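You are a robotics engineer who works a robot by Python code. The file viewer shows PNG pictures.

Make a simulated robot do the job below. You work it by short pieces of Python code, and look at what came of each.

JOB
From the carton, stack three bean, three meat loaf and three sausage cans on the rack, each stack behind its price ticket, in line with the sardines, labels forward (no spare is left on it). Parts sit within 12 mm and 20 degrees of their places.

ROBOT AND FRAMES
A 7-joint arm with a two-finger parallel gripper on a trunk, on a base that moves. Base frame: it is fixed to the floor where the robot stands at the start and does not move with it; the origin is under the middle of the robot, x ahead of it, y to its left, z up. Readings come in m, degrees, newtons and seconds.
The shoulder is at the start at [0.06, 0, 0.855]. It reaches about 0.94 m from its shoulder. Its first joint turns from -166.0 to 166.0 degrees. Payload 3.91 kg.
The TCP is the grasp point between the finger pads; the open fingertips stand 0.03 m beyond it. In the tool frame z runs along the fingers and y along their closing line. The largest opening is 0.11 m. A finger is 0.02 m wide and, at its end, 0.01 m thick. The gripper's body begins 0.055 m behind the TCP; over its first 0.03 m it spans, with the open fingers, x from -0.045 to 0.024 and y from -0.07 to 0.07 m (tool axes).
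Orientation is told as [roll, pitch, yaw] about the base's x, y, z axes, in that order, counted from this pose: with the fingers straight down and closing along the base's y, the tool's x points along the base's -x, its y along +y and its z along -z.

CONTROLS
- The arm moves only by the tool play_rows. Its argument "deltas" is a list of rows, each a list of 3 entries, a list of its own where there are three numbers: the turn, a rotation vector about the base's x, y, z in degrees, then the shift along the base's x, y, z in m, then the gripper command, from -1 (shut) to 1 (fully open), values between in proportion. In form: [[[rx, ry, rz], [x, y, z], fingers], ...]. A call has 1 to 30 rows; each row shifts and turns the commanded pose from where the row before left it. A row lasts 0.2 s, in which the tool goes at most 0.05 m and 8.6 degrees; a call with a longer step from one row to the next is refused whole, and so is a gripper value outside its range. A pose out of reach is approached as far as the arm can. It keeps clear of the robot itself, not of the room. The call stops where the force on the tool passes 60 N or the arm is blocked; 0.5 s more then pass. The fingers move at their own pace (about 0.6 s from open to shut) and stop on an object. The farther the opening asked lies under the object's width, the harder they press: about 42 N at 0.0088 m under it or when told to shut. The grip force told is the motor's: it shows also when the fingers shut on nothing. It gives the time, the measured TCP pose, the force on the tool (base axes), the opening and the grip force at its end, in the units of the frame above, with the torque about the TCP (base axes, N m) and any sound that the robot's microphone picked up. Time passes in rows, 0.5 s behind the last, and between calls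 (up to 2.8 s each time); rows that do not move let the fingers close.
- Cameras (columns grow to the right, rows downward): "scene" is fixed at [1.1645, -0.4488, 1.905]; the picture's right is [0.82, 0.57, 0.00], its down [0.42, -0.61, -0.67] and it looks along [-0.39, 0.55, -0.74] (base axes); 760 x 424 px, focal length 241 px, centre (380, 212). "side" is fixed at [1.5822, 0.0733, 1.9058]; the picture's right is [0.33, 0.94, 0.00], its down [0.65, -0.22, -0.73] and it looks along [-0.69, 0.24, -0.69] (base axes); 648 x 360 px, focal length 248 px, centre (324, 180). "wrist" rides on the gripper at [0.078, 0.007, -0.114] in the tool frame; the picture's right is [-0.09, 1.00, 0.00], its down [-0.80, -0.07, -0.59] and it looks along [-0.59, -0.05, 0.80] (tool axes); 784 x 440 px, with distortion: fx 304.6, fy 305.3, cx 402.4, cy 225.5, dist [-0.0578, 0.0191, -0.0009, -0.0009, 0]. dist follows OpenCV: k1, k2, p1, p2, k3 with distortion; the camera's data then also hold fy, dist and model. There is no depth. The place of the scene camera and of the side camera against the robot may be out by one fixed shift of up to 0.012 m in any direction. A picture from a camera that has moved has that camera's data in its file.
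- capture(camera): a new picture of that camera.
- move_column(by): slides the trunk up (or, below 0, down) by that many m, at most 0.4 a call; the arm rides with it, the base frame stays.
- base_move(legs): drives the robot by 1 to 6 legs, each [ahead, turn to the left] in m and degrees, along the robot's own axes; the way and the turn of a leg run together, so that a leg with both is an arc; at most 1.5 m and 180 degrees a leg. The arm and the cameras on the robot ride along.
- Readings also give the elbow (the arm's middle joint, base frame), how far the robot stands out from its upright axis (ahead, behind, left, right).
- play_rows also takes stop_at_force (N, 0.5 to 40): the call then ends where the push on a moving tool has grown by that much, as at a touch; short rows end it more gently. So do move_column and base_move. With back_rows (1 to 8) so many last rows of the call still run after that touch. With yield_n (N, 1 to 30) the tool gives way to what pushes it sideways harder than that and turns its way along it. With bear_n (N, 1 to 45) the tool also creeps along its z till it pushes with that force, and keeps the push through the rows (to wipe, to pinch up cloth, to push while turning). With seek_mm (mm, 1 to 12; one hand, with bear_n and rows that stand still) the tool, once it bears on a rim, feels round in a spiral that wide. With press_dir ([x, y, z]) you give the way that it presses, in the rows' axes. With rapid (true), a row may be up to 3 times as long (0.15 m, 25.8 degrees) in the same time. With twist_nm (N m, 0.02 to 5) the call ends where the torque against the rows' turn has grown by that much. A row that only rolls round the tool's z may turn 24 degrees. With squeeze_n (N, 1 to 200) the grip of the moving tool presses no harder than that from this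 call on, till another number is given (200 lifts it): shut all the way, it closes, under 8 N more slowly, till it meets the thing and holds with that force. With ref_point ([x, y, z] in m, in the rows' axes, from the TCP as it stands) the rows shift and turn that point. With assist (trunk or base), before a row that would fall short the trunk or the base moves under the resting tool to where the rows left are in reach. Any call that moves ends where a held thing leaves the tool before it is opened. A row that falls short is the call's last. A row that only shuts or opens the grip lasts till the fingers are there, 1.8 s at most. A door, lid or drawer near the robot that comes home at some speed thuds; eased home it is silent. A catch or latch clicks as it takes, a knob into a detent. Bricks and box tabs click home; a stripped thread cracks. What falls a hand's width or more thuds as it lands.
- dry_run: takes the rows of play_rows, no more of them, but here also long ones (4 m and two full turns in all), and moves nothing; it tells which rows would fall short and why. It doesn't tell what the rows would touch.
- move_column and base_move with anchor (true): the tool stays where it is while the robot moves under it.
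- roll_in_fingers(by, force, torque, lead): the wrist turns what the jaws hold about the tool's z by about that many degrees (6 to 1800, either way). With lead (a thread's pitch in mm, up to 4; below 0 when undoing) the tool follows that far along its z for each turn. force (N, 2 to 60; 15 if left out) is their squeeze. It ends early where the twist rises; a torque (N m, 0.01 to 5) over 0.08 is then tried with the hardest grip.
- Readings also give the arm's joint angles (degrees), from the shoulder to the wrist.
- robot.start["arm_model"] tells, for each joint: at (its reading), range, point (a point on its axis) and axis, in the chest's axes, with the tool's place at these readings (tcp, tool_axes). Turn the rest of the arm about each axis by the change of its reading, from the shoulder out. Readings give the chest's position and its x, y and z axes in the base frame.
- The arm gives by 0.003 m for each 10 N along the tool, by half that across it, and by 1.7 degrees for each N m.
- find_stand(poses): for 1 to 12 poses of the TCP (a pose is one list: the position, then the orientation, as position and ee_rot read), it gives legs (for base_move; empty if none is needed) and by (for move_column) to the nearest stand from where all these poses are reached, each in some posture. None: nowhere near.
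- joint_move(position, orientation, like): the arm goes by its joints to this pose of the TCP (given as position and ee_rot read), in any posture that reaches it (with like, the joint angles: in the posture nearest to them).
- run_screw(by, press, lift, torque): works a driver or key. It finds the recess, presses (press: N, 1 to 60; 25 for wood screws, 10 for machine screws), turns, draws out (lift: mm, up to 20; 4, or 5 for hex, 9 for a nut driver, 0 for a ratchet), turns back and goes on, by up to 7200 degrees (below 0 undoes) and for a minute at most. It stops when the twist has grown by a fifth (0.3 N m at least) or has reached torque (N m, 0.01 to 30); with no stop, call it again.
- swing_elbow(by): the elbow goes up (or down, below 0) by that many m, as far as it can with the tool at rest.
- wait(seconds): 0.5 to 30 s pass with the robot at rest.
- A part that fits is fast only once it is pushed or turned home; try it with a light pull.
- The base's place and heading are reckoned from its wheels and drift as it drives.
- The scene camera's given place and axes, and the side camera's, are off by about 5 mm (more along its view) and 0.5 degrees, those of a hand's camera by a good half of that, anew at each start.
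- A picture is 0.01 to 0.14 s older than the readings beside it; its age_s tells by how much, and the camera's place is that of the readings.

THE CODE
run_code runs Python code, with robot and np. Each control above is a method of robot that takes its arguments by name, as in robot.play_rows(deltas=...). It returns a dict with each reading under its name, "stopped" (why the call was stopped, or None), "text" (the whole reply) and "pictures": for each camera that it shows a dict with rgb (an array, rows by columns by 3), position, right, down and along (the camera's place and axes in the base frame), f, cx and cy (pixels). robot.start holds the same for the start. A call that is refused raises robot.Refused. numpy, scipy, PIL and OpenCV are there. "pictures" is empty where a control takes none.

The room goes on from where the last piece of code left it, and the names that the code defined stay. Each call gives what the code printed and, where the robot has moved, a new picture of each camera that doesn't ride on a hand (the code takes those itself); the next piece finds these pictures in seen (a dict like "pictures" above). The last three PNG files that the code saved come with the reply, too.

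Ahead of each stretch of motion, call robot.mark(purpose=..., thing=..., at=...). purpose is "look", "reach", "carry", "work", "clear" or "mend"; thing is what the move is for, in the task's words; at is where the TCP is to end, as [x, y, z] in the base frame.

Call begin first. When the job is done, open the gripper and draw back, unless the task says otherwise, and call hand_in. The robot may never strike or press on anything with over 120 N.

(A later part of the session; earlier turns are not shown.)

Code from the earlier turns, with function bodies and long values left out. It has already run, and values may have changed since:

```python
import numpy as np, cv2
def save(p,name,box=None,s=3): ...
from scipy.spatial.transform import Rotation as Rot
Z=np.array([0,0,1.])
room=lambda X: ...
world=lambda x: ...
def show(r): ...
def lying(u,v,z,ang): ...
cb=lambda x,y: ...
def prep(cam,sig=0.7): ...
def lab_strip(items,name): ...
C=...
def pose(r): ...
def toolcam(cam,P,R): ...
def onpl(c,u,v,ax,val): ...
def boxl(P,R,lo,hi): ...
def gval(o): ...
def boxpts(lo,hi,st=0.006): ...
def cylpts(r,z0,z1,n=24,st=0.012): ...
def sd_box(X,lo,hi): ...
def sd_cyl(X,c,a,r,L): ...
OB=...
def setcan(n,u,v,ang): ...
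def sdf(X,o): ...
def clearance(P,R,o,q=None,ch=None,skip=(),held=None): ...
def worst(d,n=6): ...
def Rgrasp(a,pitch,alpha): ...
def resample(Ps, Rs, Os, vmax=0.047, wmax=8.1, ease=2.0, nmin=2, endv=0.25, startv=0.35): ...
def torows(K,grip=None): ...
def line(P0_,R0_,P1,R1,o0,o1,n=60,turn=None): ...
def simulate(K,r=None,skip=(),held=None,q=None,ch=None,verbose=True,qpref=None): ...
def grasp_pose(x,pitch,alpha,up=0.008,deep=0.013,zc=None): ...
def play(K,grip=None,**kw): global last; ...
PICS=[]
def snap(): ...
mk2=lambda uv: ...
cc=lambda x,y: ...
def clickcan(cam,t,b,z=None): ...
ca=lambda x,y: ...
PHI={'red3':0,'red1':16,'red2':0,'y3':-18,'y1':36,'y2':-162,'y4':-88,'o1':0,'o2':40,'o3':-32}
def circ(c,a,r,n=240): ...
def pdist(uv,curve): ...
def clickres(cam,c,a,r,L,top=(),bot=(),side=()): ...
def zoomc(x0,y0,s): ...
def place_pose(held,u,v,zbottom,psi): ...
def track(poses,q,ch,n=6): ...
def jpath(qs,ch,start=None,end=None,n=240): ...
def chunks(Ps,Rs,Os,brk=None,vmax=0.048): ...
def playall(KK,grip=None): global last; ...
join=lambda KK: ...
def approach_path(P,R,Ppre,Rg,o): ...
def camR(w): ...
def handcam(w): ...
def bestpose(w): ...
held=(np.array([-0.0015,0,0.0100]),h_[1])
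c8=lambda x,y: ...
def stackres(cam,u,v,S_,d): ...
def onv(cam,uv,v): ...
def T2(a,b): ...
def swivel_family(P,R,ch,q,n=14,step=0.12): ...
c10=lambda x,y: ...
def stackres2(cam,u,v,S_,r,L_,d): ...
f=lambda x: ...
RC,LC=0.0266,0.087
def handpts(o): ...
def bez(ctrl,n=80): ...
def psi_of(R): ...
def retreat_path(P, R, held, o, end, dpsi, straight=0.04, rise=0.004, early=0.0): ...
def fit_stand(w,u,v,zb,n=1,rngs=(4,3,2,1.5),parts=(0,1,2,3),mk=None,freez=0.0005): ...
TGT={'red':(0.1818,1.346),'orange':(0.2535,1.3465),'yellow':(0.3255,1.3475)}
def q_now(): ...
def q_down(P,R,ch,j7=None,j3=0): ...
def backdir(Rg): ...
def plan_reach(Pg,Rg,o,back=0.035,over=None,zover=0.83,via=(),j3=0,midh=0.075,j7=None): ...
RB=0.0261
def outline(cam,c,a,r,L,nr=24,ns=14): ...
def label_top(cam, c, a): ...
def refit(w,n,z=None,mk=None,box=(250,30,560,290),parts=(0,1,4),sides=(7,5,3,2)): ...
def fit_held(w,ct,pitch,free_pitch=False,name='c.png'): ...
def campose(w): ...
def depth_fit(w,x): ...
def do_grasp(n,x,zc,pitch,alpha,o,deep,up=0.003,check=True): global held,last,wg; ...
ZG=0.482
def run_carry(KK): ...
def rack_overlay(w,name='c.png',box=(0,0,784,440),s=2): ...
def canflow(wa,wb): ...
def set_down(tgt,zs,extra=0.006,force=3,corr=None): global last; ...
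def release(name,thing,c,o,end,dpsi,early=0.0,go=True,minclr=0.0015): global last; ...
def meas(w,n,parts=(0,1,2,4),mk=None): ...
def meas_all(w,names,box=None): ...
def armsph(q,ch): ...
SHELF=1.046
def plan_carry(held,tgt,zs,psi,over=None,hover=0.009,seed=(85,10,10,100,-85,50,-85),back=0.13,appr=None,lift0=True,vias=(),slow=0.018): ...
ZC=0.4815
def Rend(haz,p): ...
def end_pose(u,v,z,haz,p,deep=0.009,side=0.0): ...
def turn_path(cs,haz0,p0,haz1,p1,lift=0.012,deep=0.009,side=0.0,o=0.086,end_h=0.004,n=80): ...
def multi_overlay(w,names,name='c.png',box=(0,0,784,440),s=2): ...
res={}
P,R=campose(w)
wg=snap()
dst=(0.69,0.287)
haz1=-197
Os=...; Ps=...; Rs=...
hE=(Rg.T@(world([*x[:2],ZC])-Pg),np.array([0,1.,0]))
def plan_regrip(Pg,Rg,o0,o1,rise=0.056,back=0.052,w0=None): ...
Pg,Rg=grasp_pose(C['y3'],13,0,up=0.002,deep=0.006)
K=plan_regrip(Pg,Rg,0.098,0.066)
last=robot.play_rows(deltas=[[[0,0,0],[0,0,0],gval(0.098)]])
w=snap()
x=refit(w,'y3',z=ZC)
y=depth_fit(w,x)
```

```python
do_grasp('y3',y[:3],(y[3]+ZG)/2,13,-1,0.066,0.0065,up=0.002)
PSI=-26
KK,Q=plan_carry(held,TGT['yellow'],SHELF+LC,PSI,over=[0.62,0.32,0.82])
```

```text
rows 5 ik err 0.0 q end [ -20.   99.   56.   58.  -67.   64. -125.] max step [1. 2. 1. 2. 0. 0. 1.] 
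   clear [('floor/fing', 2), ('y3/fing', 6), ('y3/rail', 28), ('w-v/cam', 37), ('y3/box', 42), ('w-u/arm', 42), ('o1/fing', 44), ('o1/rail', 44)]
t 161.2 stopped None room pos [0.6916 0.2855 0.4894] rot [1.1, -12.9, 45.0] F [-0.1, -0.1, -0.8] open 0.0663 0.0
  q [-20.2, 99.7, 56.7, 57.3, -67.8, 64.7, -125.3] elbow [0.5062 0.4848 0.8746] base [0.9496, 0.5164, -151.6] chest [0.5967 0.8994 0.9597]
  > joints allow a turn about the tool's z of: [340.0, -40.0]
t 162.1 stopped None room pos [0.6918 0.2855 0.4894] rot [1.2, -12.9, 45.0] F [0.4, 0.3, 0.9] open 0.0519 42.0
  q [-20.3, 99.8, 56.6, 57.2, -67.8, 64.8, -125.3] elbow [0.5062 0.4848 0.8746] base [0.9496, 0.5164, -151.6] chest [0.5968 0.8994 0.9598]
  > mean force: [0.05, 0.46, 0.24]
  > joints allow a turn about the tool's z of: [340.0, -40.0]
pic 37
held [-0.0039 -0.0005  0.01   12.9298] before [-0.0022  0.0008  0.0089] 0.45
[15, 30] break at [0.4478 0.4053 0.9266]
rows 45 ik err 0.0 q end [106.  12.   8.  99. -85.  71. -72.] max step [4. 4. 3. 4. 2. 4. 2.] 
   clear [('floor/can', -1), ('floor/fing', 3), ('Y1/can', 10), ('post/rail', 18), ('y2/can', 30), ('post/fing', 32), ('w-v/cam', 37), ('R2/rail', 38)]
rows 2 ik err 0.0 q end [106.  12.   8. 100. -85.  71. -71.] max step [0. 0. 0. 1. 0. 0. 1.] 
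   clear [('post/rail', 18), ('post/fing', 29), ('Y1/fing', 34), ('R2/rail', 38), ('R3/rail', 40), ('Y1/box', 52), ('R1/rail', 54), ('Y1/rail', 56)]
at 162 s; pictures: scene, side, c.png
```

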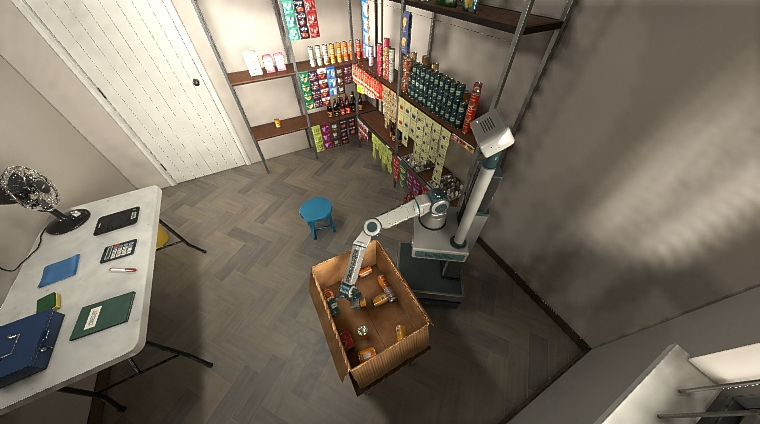

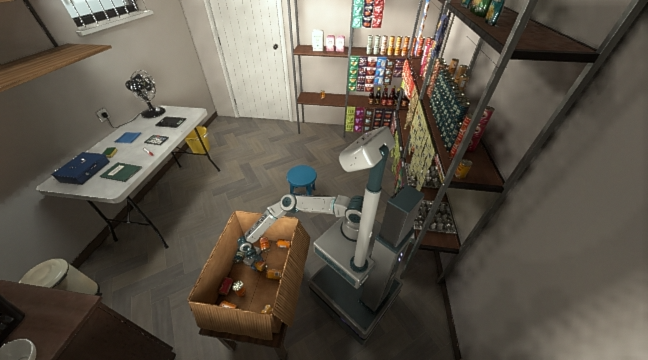

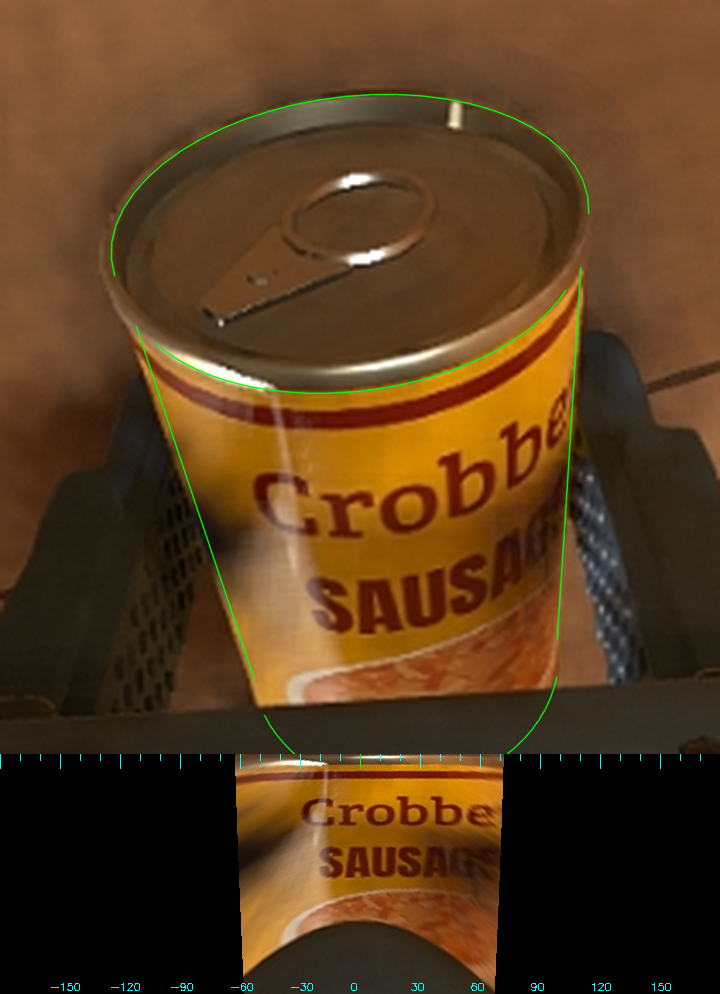

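```python
held=(np.array([-0.003,0,0.0083]),held[1]);PSI=-25
KK,Q=plan_carry(held,TGT['yellow'],SHELF+LC,PSI,over=[0.62,0.32,0.82])
robot.mark(purpose='carry',thing='sausage can',at=place_pose(held,*TGT['yellow'],SHELF+LC,PSI)[0].tolist())
w=run_carry(KK);h2=fit_held(w,held[0],13,name='b.png');rack_overlay(w)
```

```text
[14, 30] break at [0.4559 0.4022 0.9242]
rows 44 ik err 0.0 q end [106.  11.   8. 100. -85.  70. -72.] max step [4. 4. 3. 4. 2. 4. 2.] 
   clear [('floor/can', 1), ('floor/fing', 3), ('Y1/can', 10), ('post/rail', 16), ('y2/can', 31), ('post/fing', 31), ('w-v/cam', 37), ('R2/rail', 39)]
rows 2 ik err 0.0 q end [106.  12.   8. 101. -86.  70. -71.] max step [0. 0. 0. 1. 0. 0. 1.] 
   clear [('post/rail', 16), ('post/fing', 28), ('Y1/fing', 33), ('R2/rail', 39), ('R3/rail', 41), ('Y1/box', 50), ('R1/rail', 54), ('Y1/rail', 54)]
t 165.4 stopped None room pos [0.4554 0.4012 0.9248] rot [21.0, -7.1, 25.6] F [0.0, 0.8, -1.4] open 0.0519 42.5
  q [19.1, 48.4, 71.9, 97.5, -50.4, 93.5, -113.9] elbow [0.3499 0.646  1.2033] base [0.9496, 0.5164, -151.6] chest [0.5962 0.8993 0.9586]
  > joints allow a turn about the tool's z of: [320.0, -70.0]
  err mm [-0.5 -1.   0.6] deg 0.18
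pic 38
[(0.0, 0.0, 0.93), (0.0, 0.0, 0.83)]
t 171.7 stopped None room pos [0.321  1.3423 1.19  ] rot [0.5, 76.7, -142.1] F [-0.2, -0.2, -2.5] open 0.0519 42.2
  q [101.8, 11.0, 2.3, 99.4, -83.9, 68.3, -73.1] elbow [0.4859 0.9269 1.3266] base [0.9496, 0.5164, -151.6] chest [0.5961 0.8997 0.9586]
  > joints allow a turn about the tool's z of: [240.0, -100.0]
  err mm [-0.3  1.  -0.3] deg 0.44
pic 39
[(0.0, 0.0, 0.98), (0.0, 0.0, 0.94)]
can centre [0.323  1.3501 1.1863] axis [0.0008 0.0057 1.    ]
held [-0.003  -0.0006  0.0082 12.9923] before [-0.003   0.      0.0083] 0.28
at 172 s; pictures: scene, side, b.png, c.png
```

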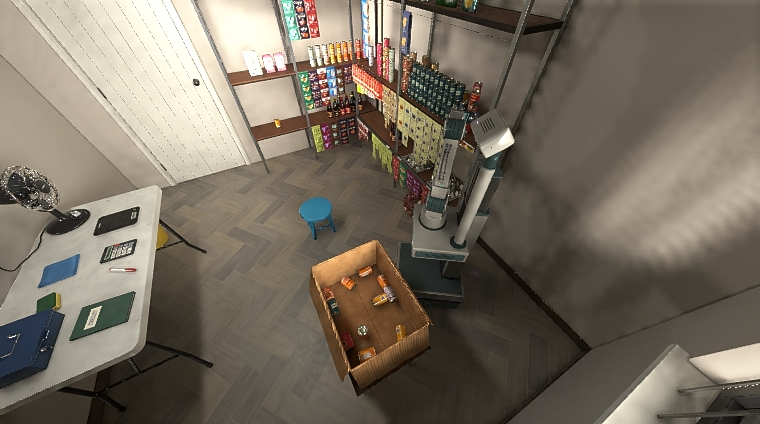

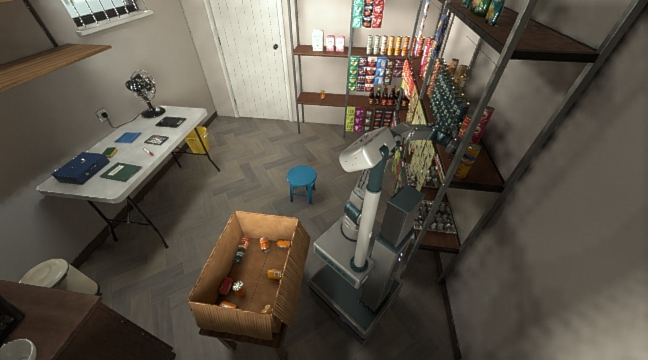

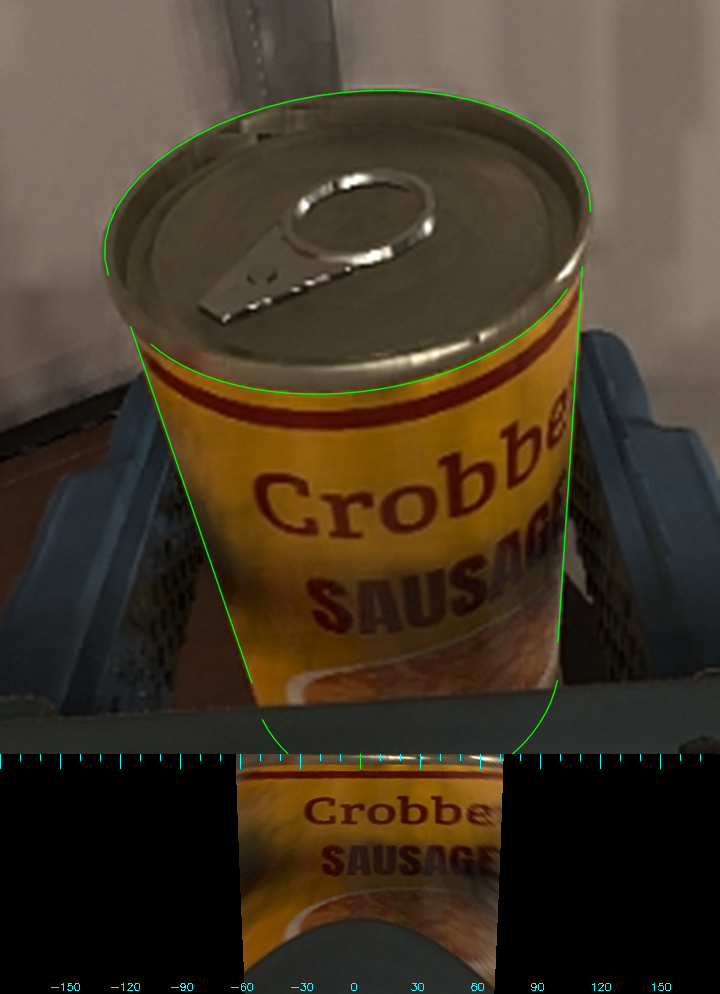

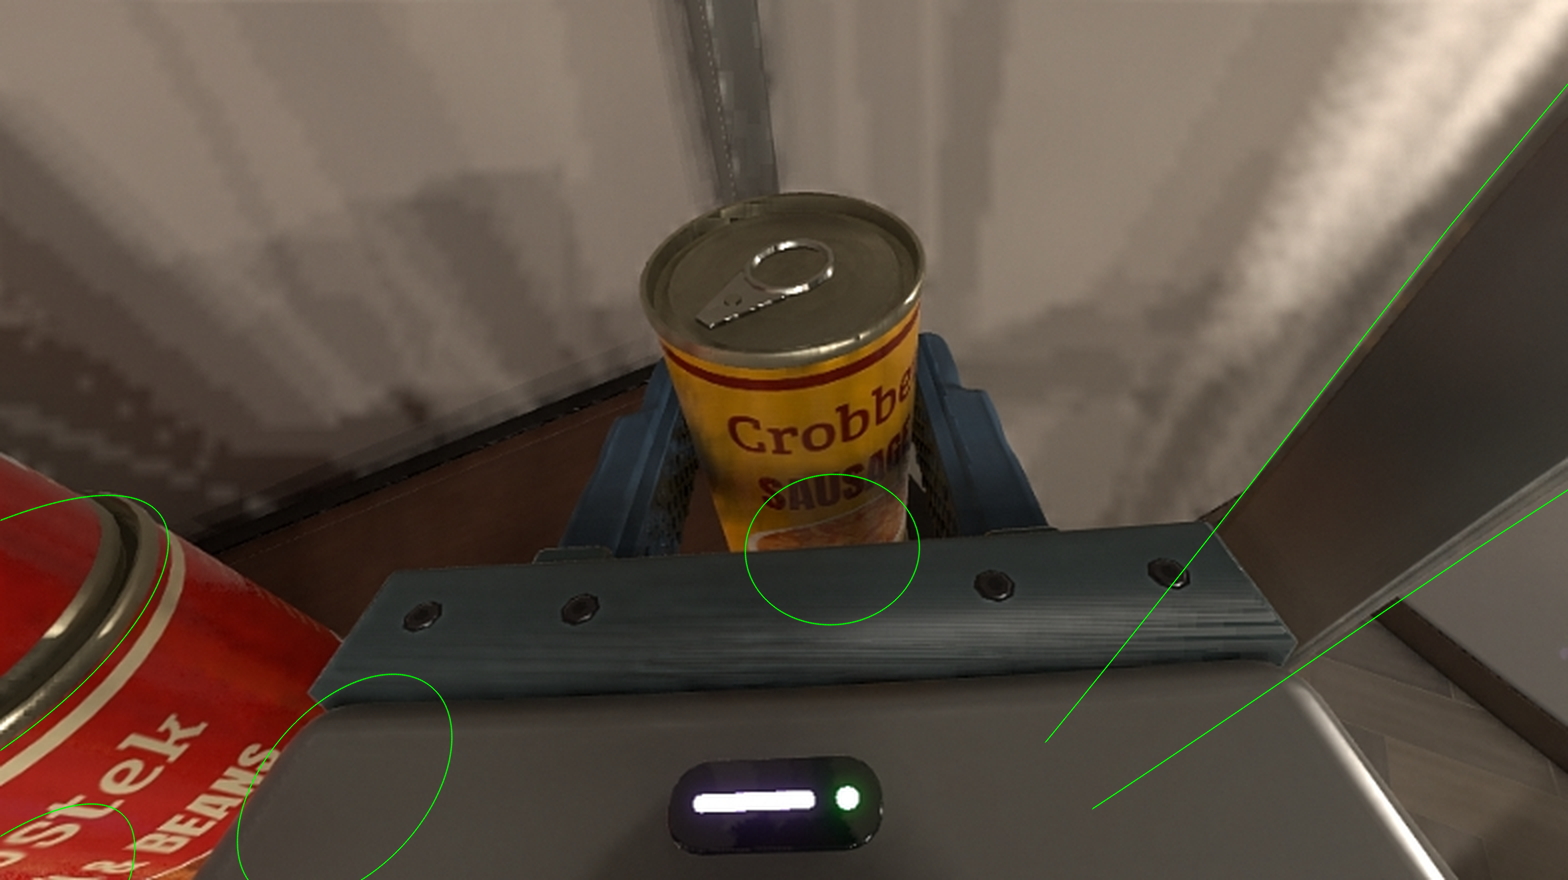

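```python
c=set_down((0.3252,1.3478),SHELF+LC)
assert last['stopped'] and abs(c[2]-LC/2-(SHELF+LC))<0.004
w=release('Y2','sausage can',c,0.066,[0.19,1.09,1.22],18)
meas_all(w,['R1','R2','Y1','Y2'])
```

```text
correct [ 2.2496 -2.3469  0.    ] height 0.009771530462698186
t 173.2 stopped stopped in row 5: the force on the tool changed by as much as was asked; the commanded pose now lies on the row's line, as far along as the tool got room pos [0.3244 1.3397 1.1813] rot [0.2, 76.9, -142.5] F [-1.0, -0.9, 1.3] open 0.0519 42.0
  q [101.5, 10.7, 1.9, 101.5, -84.6, 68.1, -71.2] elbow [0.485  0.9256 1.3261] base [0.9496, 0.5164, -151.6] chest [0.5961 0.8995 0.9585]
  > joints allow a turn about the tool's z of: [240.0, -100.0]
  > stopped in row 5: the force on the tool changed by as much as was asked; the commanded pose now lies on the row's line, as far along as the tool got
pic 40
can centre [0.3266 1.3468 1.1771] bottom 1.1336 axis [0.0002 0.0027 1.    ] [(0.0, 0.0, 0.98), (0.0, 0.0, 0.94)] [0.01, -0.03, -0.01]
rows 11 ik err 0.0 q end [ 80.   2.  20. 105. -78.  89. -73.] max step [3. 2. 3. 2. 1. 3. 1.] 
   clear [('Y2/fing', 6), ('post/rail', 14), ('post/fing', 22), ('Y2/rail', 29), ('Y1/fing', 34), ('R2/rail', 41), ('Y2/box', 43), ('R3/rail', 43)]
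t 173.8 stopped None room pos [0.3244 1.3398 1.1811] rot [0.2, 76.9, -142.5] F [0.1, -0.2, -0.2] open 0.0662 0.1
  q [101.5, 10.7, 1.9, 101.5, -84.6, 68.1, -71.1] elbow [0.485  0.9256 1.3261] base [0.9496, 0.5164, -151.6] chest [0.5961 0.8995 0.9586]
  > mean force: [0.06, 0.08, 0.12]
  > joints allow a turn about the tool's z of: [240.0, -100.0]
t 176.6 stopped None room pos [0.1907 1.0821 1.2249] rot [-0.1, 77.1, -125.0] F [-0.3, 0.2, -0.6] open 0.0662 0.0
  q [76.2, 2.3, 15.6, 104.8, -77.5, 88.9, -72.8] elbow [0.51   0.8566 1.3346] base [0.9496, 0.5164, -151.6] chest [0.5961 0.8995 0.9586]
  > joints allow a turn about the tool's z of: [240.0, -100.0]
  err mm [ 1.6 -0.5  0.1] deg 0.32
pic 41
R1 [0.182  1.3453] 0.36
R2 [0.1821 1.3438] 0.39
Y1 [0.323  1.3484] 0.3
Y2 [0.3249 1.3439] 0.37
at 177 s; pictures: scene, side, c.png, b.png, a.png
```

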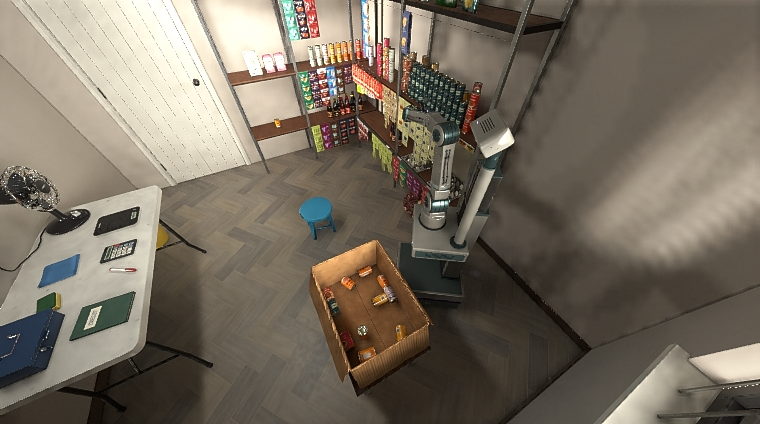

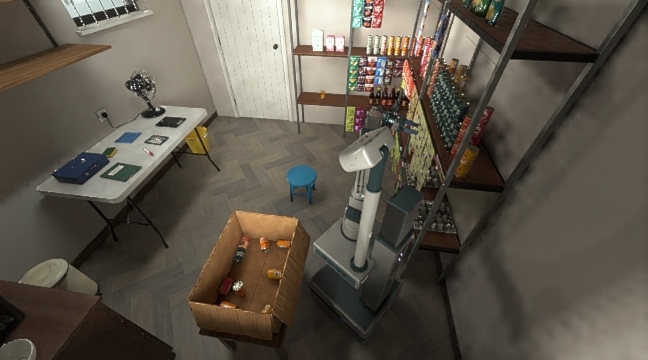

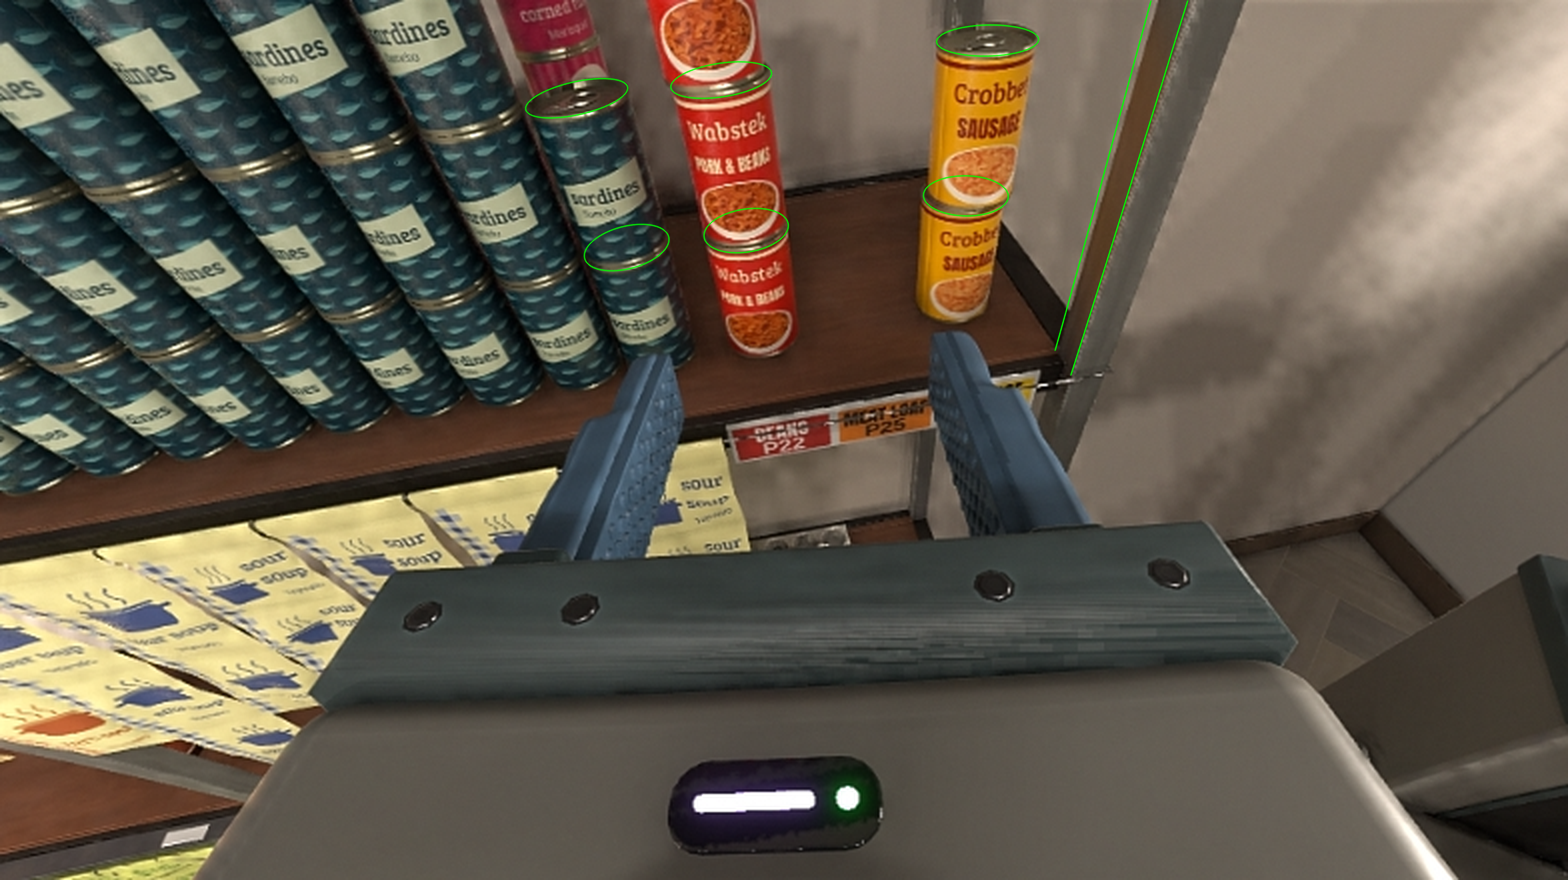

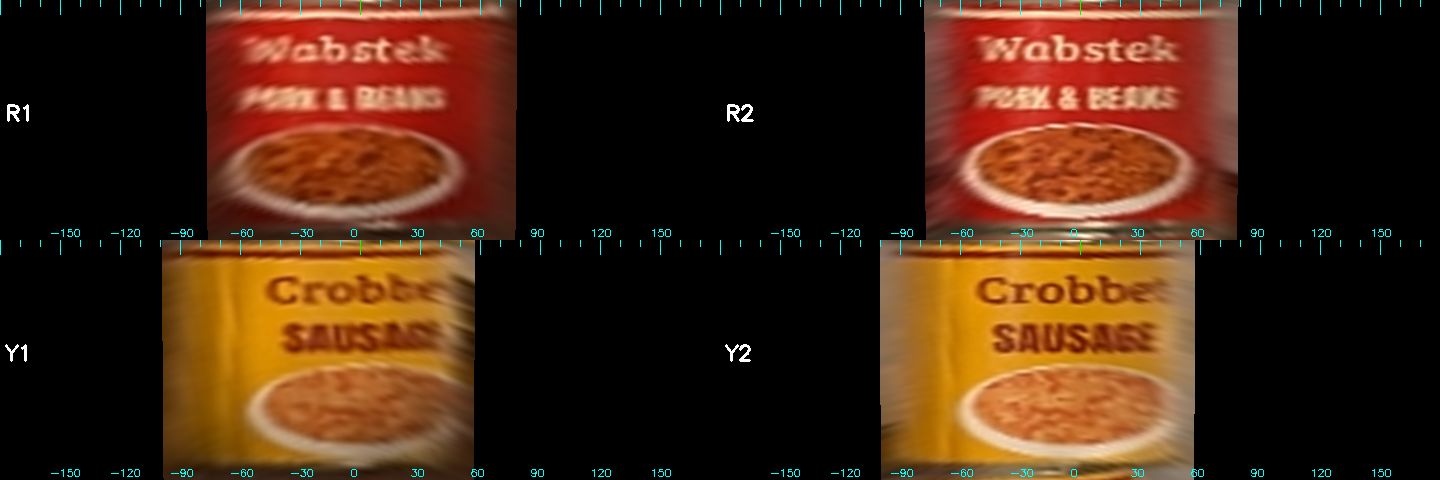

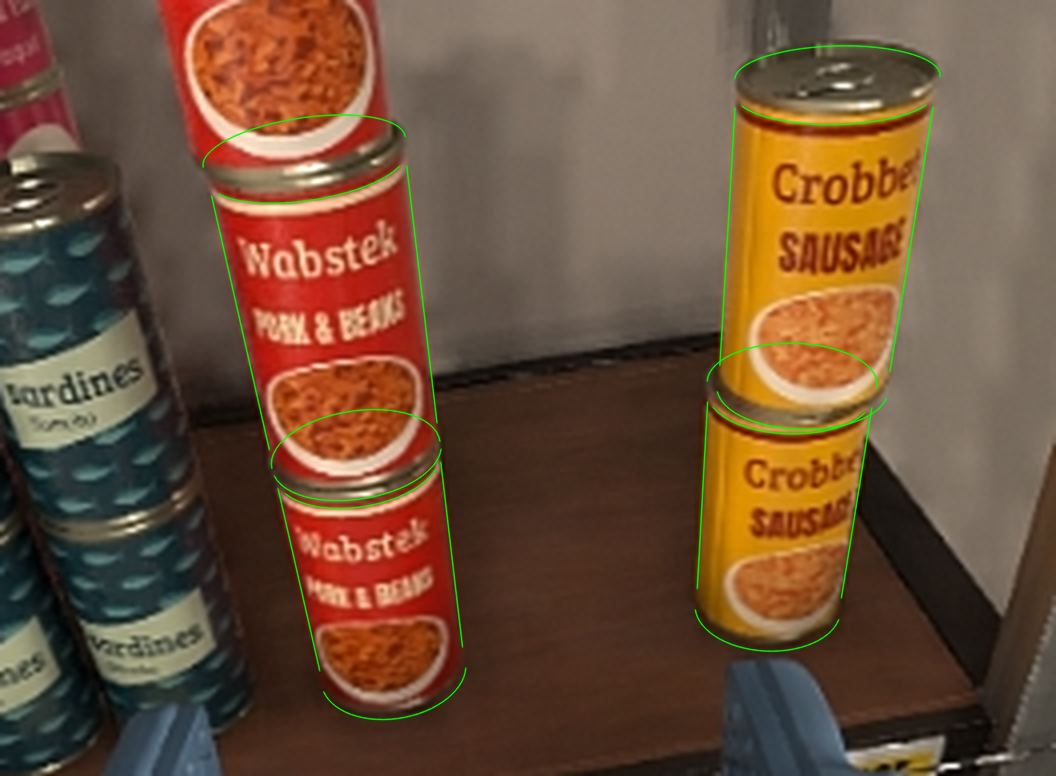

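```python
import inspect
print(len(PICS))
for i,p in enumerate(PICS):
    try: print(i,np.round(room(p['position']),3),np.round(room(p['along']),2))
    except Exception as e: print(i,e)
```

```text
42
0 [0.884 0.217 0.946] [ 0.09  0.74 -0.66]
1 [0.902 0.199 0.662] [ 0.08  0.75 -0.66]
2 [0.899 0.22  0.591] [ 0.09  0.74 -0.66]
3 [0.87  0.218 0.807] [ 0.1   0.75 -0.66]
4 [0.87  0.218 0.807] [ 0.1   0.75 -0.66]
5 [0.906 0.216 0.615] [ 0.15  0.73 -0.66]
6 [0.909 0.223 0.587] [ 0.14  0.73 -0.67]
7 [0.908 0.224 0.635] [ 0.14  0.73 -0.66]
8 [0.203 0.991 1.292] [-0.22  0.63 -0.75]
9 [0.26  1.097 1.256] [-0.37  0.55 -0.75]
10 [0.253 1.265 1.26 ] [-0.43  0.5  -0.75]
11 [0.252 1.265 1.193] [-0.44  0.5  -0.74]
12 [0.188 1.017 1.273] [-0.12  0.65 -0.75]
13 [0.612 0.193 0.618] [ 0.48  0.6  -0.64]
14 [0.617 0.199 0.578] [ 0.48  0.61 -0.63]
15 [0.617 0.199 0.689] [ 0.48  0.61 -0.63]
16 [0.153 1.036 1.238] [ 0.27  0.54 -0.8 ]
17 [0.281 1.259 1.21 ] [ 0.28  0.57 -0.77]
18 [0.28  1.262 1.198] [ 0.28  0.57 -0.77]
19 [0.183 0.999 1.269] [ 0.05  0.64 -0.77]
20 [0.948 0.431 0.62 ] [-0.75  0.05 -0.65]
21 [0.943 0.433 0.585] [-0.75  0.04 -0.66]
22 [0.71  0.399 1.045] [-0.83 -0.12 -0.54]
23 [0.191 1.242 1.29 ] [-0.07  0.66 -0.75]
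24 [0.193 1.243 1.282] [-0.07  0.66 -0.75]
25 [0.178 0.997 1.33 ] [-0.14  0.66 -0.74]
26 [0.88  0.395 0.63 ] [-0.62 -0.38 -0.69]
27 [0.881 0.39  0.59 ] [-0.62 -0.38 -0.69]
28 [0.882 0.392 0.646] [-0.62 -0.38 -0.69]
29 [0.583 0.436 1.074] [-0.72 -0.45 -0.52]
30 [0.164 1.239 1.383] [ 0.12  0.68 -0.73]
31 [0.16  1.241 1.378] [ 0.12  0.68 -0.73]
32 [0.158 0.971 1.38 ] [-0.05  0.69 -0.73]
33 [0.554 0.415 0.681] [ 0.18 -0.05 -0.98]
34 [0.562 0.409 0.628] [ 0.16 -0.05 -0.99]
35 [0.585 0.327 0.578] [ 0.75 -0.29 -0.6 ]
36 [0.652 0.189 0.632] [ 0.28  0.71 -0.65]
37 [0.657 0.189 0.584] [ 0.26  0.71 -0.65]
38 [0.427 0.307 1.024] [ 0.21  0.69 -0.69]
39 [0.286 1.256 1.294] [ 0.22  0.61 -0.76]
40 [0.29  1.252 1.284] [ 0.23  0.61 -0.76]
41 [0.185 0.989 1.328] [ 0.03  0.65 -0.76]
at 177 s; pictures: none, as the robot has not moved
```

```python
save(PICS[38],'a.png',None,2)
save(PICS[36],'b.png',None,2)
save(PICS[41],'c.png',None,2)
```

```text
at 177 s; pictures: a.png, b.png, c.png
```

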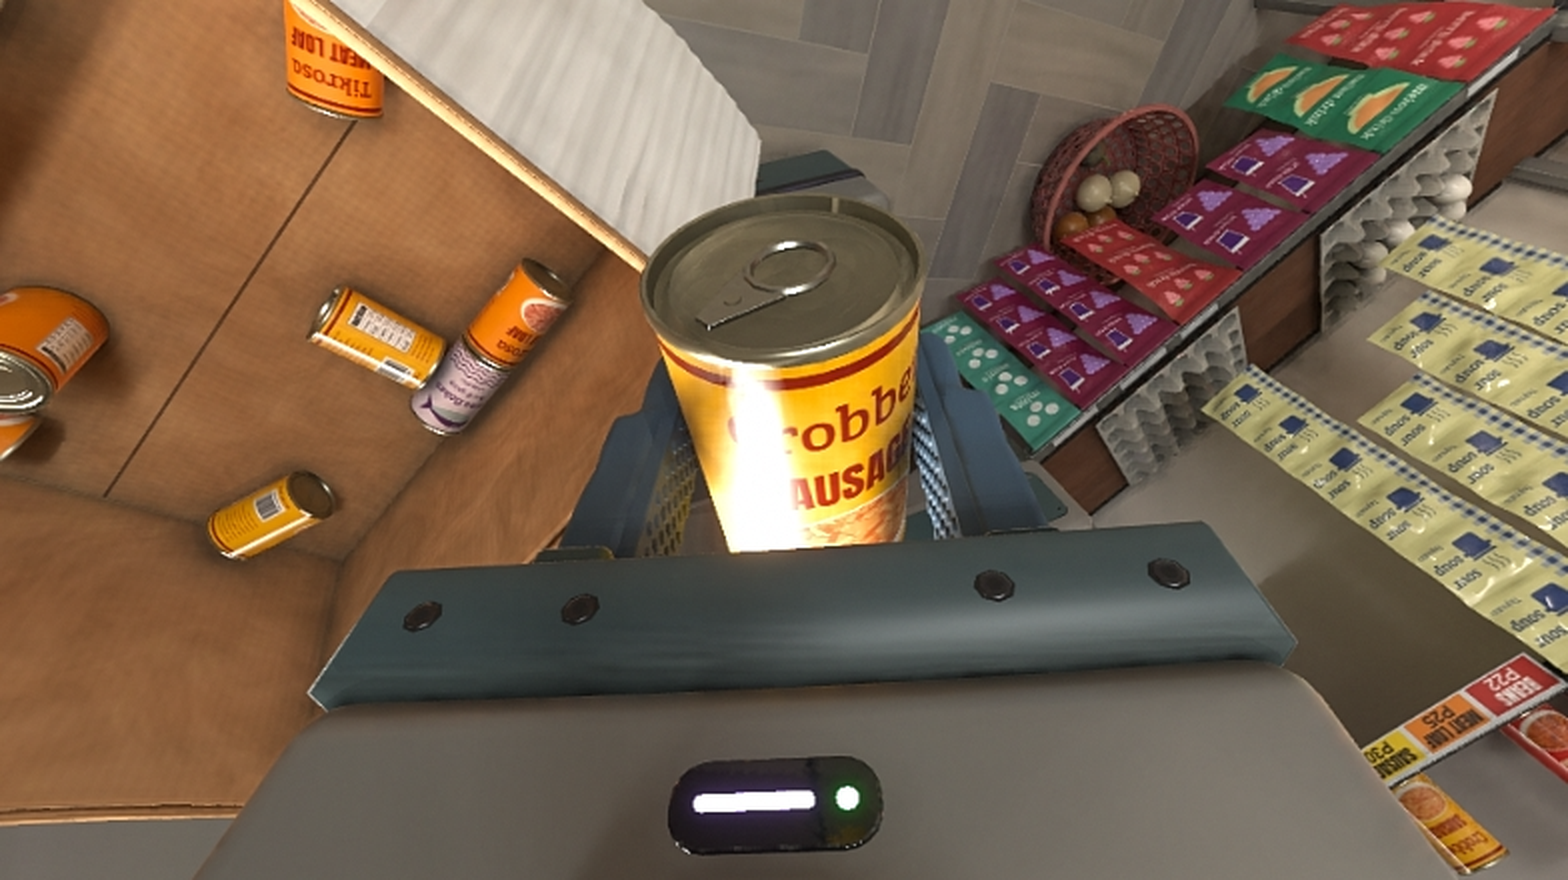

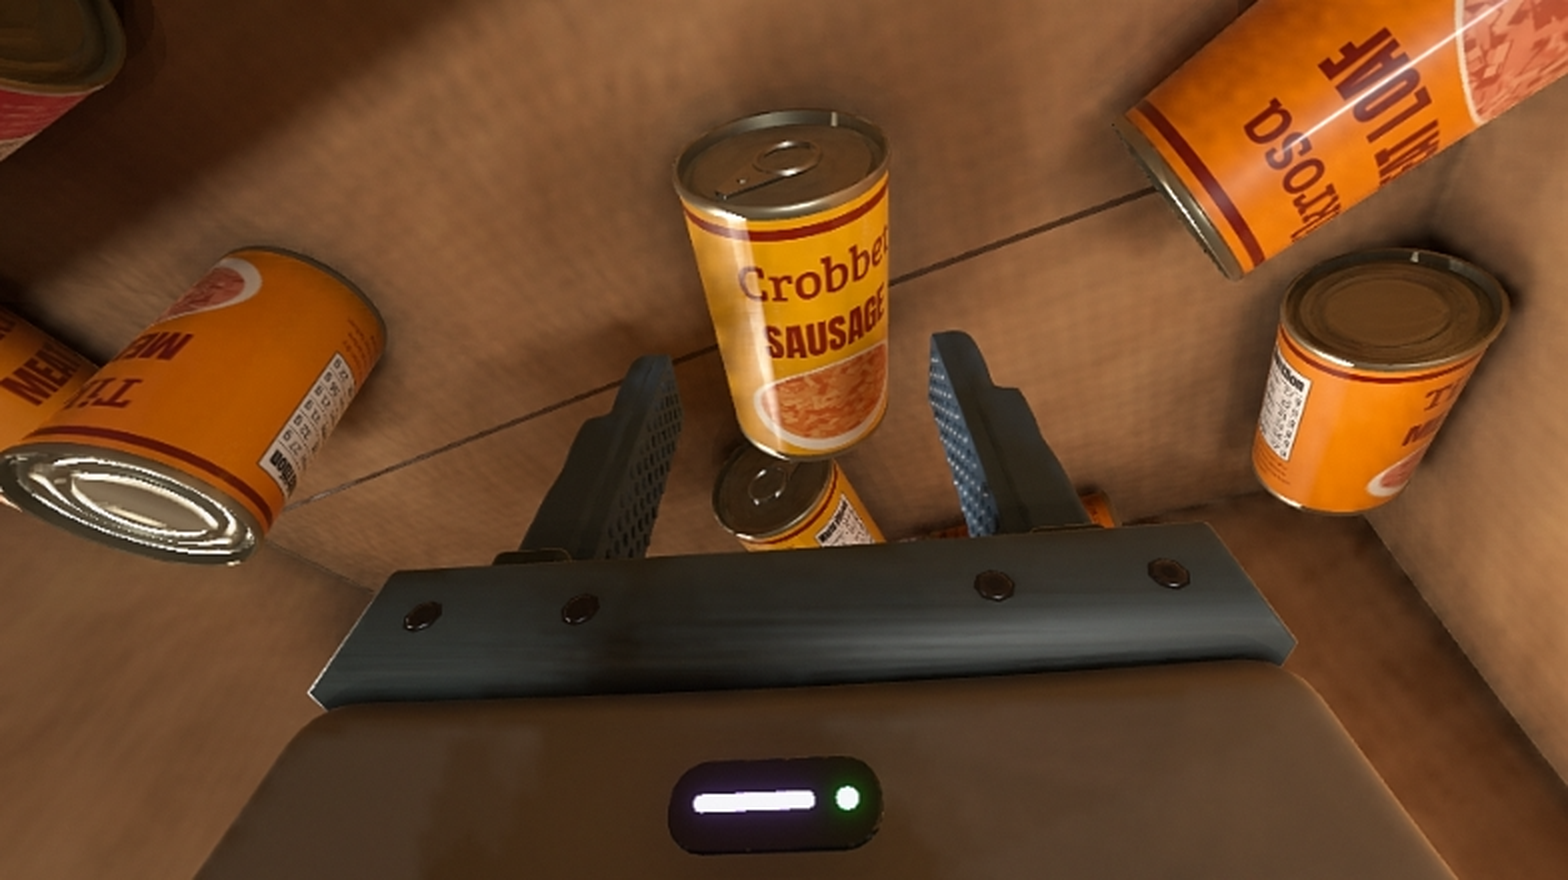

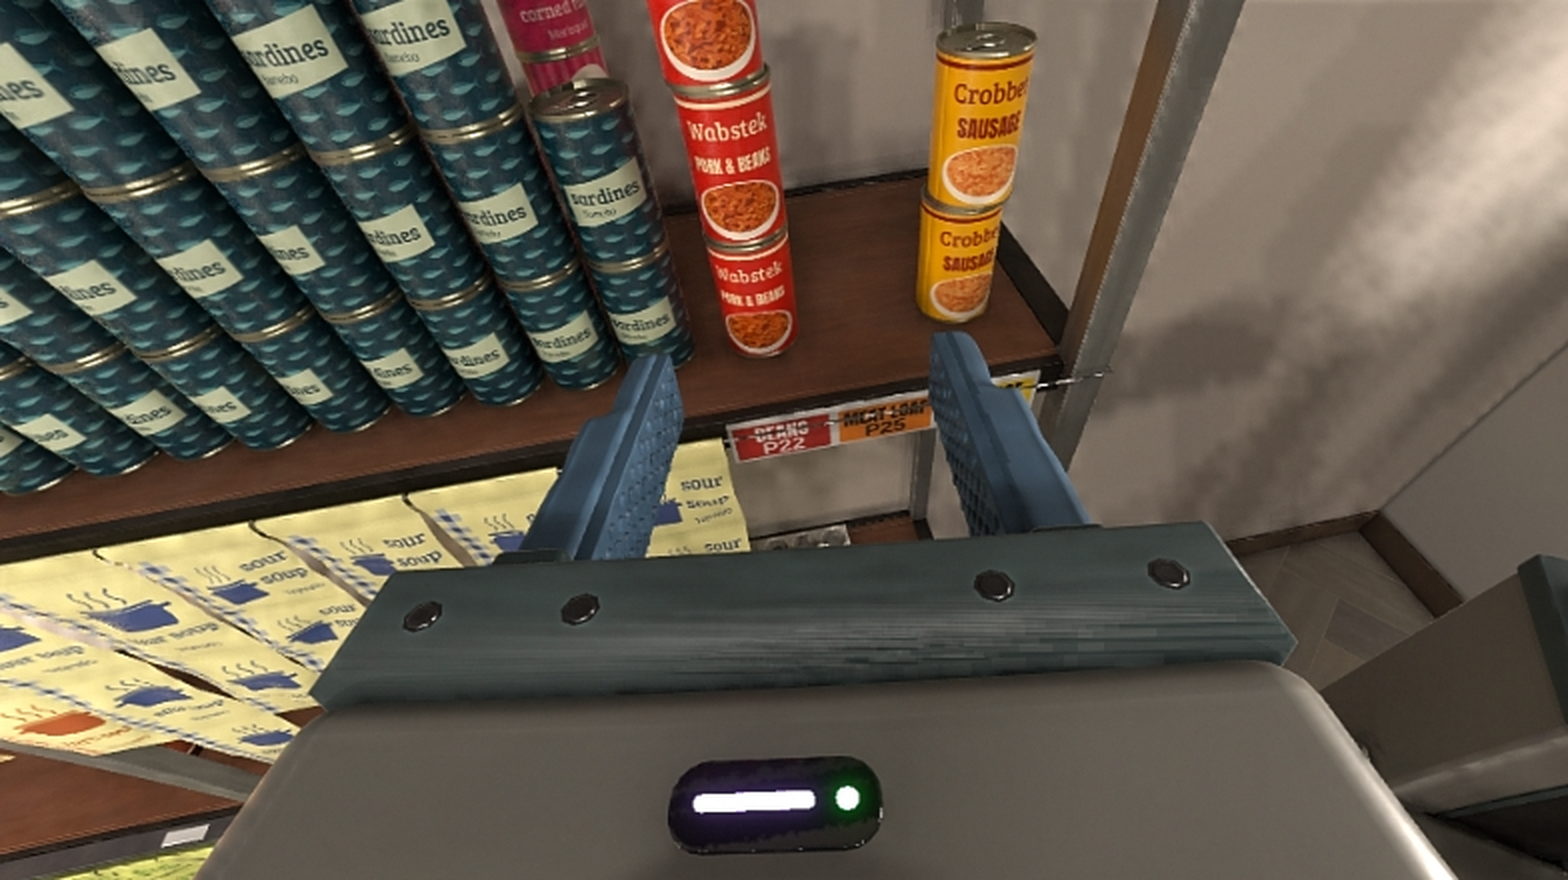

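```python
def roll_pose(x,off,pitch=10,h=0.0,zc=ZG):
    # fingertips as a plank on the can's top; off = can's middle relative to the TCP along the rolling direction (+u side)
    c,a=lying(x[0],x[1],zc,x[2]);R=Rgrasp(a,pitch,0);r=np.cross(Z,a)
    tip=c+Z*(RB+h)-r*off
    return tip-R[:,2]*0.03-R[:,0]*0.009,R,r
Pg,Rg,r=roll_pose(C['y2'],0.0185)
print(room(Pg),room(r),room(Rg[:,0]),room(Rg[:,1]))
KK,Q=plan_reach(Pg,Rg,0.018,back=0.022,over=[0.67,0.36,0.83])
print(Q[::4].round())
K=resample(*line(Pg,Rg,Pg+r*0.117,Rg,0.018,0.018),vmax=0.01);simulate(K,q=np.radians(Q[-1]),skip=('y2',))
Pg2,Rg2=grasp_pose([0.812,0.408,-88.2],12,0,up=.003,deep=.007,zc=ZG)
K=resample(*line(Pg2+Z*0.06,Rg2,Pg2,Rg2,0.066,0.066),vmax=0.01);simulate(K,q=np.radians(Q[-1]),skip=('y2',));
print([room(k[0]).round(3).tolist() for k in join(KK)[::3]])
```

```text
[0.7154 0.4091 0.5392] [0.9995 0.0314 0.    ] [ 0.0309 -0.9843 -0.1736] [-0.9995 -0.0314  0.    ]
[28, 9]
rows 37 ik err 0.0 q end [ -20.   76.   42.   98.  -65.   46. -118.] max step [4. 4. 4. 2. 4. 5. 5.] 
   clear [('y2/fing', 23), ('o3/fing', 50), ('lav/fing', 52), ('w+v/box', 60), ('w+v/j7', 72), ('floor/fing', 76), ('w+v/arm', 77), ('w+v/rail', 79)]
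rows 2 ik err 0.0 q end [ -21.   79.   41.   96.  -66.   44. -118.] max step [1. 1. 1. 1. 1. 1. 0.] 
   clear [('y2/fing', 1), ('o3/fing', 37), ('lav/fing', 40), ('floor/fing', 54), ('w+v/box', 61), ('w+v/j7', 72), ('w+v/arm', 73), ('w+v/rail', 80)]
[[  76.    2.   16.  105.  -77.   89.  -73.]
 [  69.    4.   24.  101.  -66.   91.  -89.]
 [  59.    8.   33.   97.  -54.   93. -107.]
 [  50.   12.   43.   94.  -45.   95. -121.]
 [  39.   19.   54.   91.  -38.   95. -131.]
 [  25.   29.   62.   90.  -35.   92. -138.]
 [   9.   41.   66.   91.  -37.   85. -140.]
 [  -4.   52.   63.   96.  -43.   73. -136.]
 [ -13.   62.   54.  102.  -54.   58. -125.]
 [ -20.   76.   42.   98.  -65.   46. -118.]]
rows 14 ik err 0.0 q end [ -34.   83.   44.   86.  -63.   49. -113.] max step [1. 0. 0. 1. 0. 0. 1.] 
   clear [('o3/fing', 37), ('lav/fing', 38), ('floor/fing', 54), ('w+v/box', 57), ('y4/fing', 67), ('w+v/j7', 69), ('w+v/arm', 69), ('w+v/rail', 76)]
rows 9 ik err 0.0 q end [ -33.   89.   43.   79.  -63.   49. -119.] max step [0. 1. 0. 1. 0. 0. 0.] 
   clear [('floor/fing', 4), ('lav/fing', 38), ('oU/cam', 41), ('y4/fing', 56), ('lav/box', 63), ('y4/rail', 64), ('lav/rail', 69), ('w+v/box', 69)]
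[[0.191, 1.082, 1.225], [0.155, 1.005, 1.204], [0.132, 0.889, 1.178], [0.138, 0.773, 1.153], [0.173, 0.662, 1.13], [0.233, 0.559, 1.104], [0.319, 0.47, 1.073], [0.429, 0.4, 1.028], [0.547, 0.36, 0.963], [0.643, 0.354, 0.873], [0.684, 0.367, 0.8], [0.713, 0.403, 0.671], [0.716, 0.409, 0.568]]
at 177 s; pictures: none, as the robot has not moved
```

```python
robot.mark(purpose='reach',thing='sausage can',at=Pg.tolist())
playall(KK)
w=snap();save(w,'a.png',None,2)
multi_overlay(w,['y2'],name='b.png',box=(250,30,560,290),s=4)
```

```text
t 184.9 stopped None room pos [0.7129 0.4089 0.5623] rot [0.0, -9.9, 64.2] F [-0.1, 0.1, 0.5] open 0.0181 0.1
  q [-19.1, 77.5, 43.6, 98.1, -67.1, 47.0, -117.6] elbow [0.4916 0.4784 1.0144] base [0.9496, 0.5164, -151.6] chest [0.5963 0.8994 0.9589]
  > joints allow a turn about the tool's z of: [360.0, -60.0]
  err mm [-2.5 -0.2  1.1] deg 0.22
pic 42
at 185 s; pictures: scene, side, a.png, b.png
```

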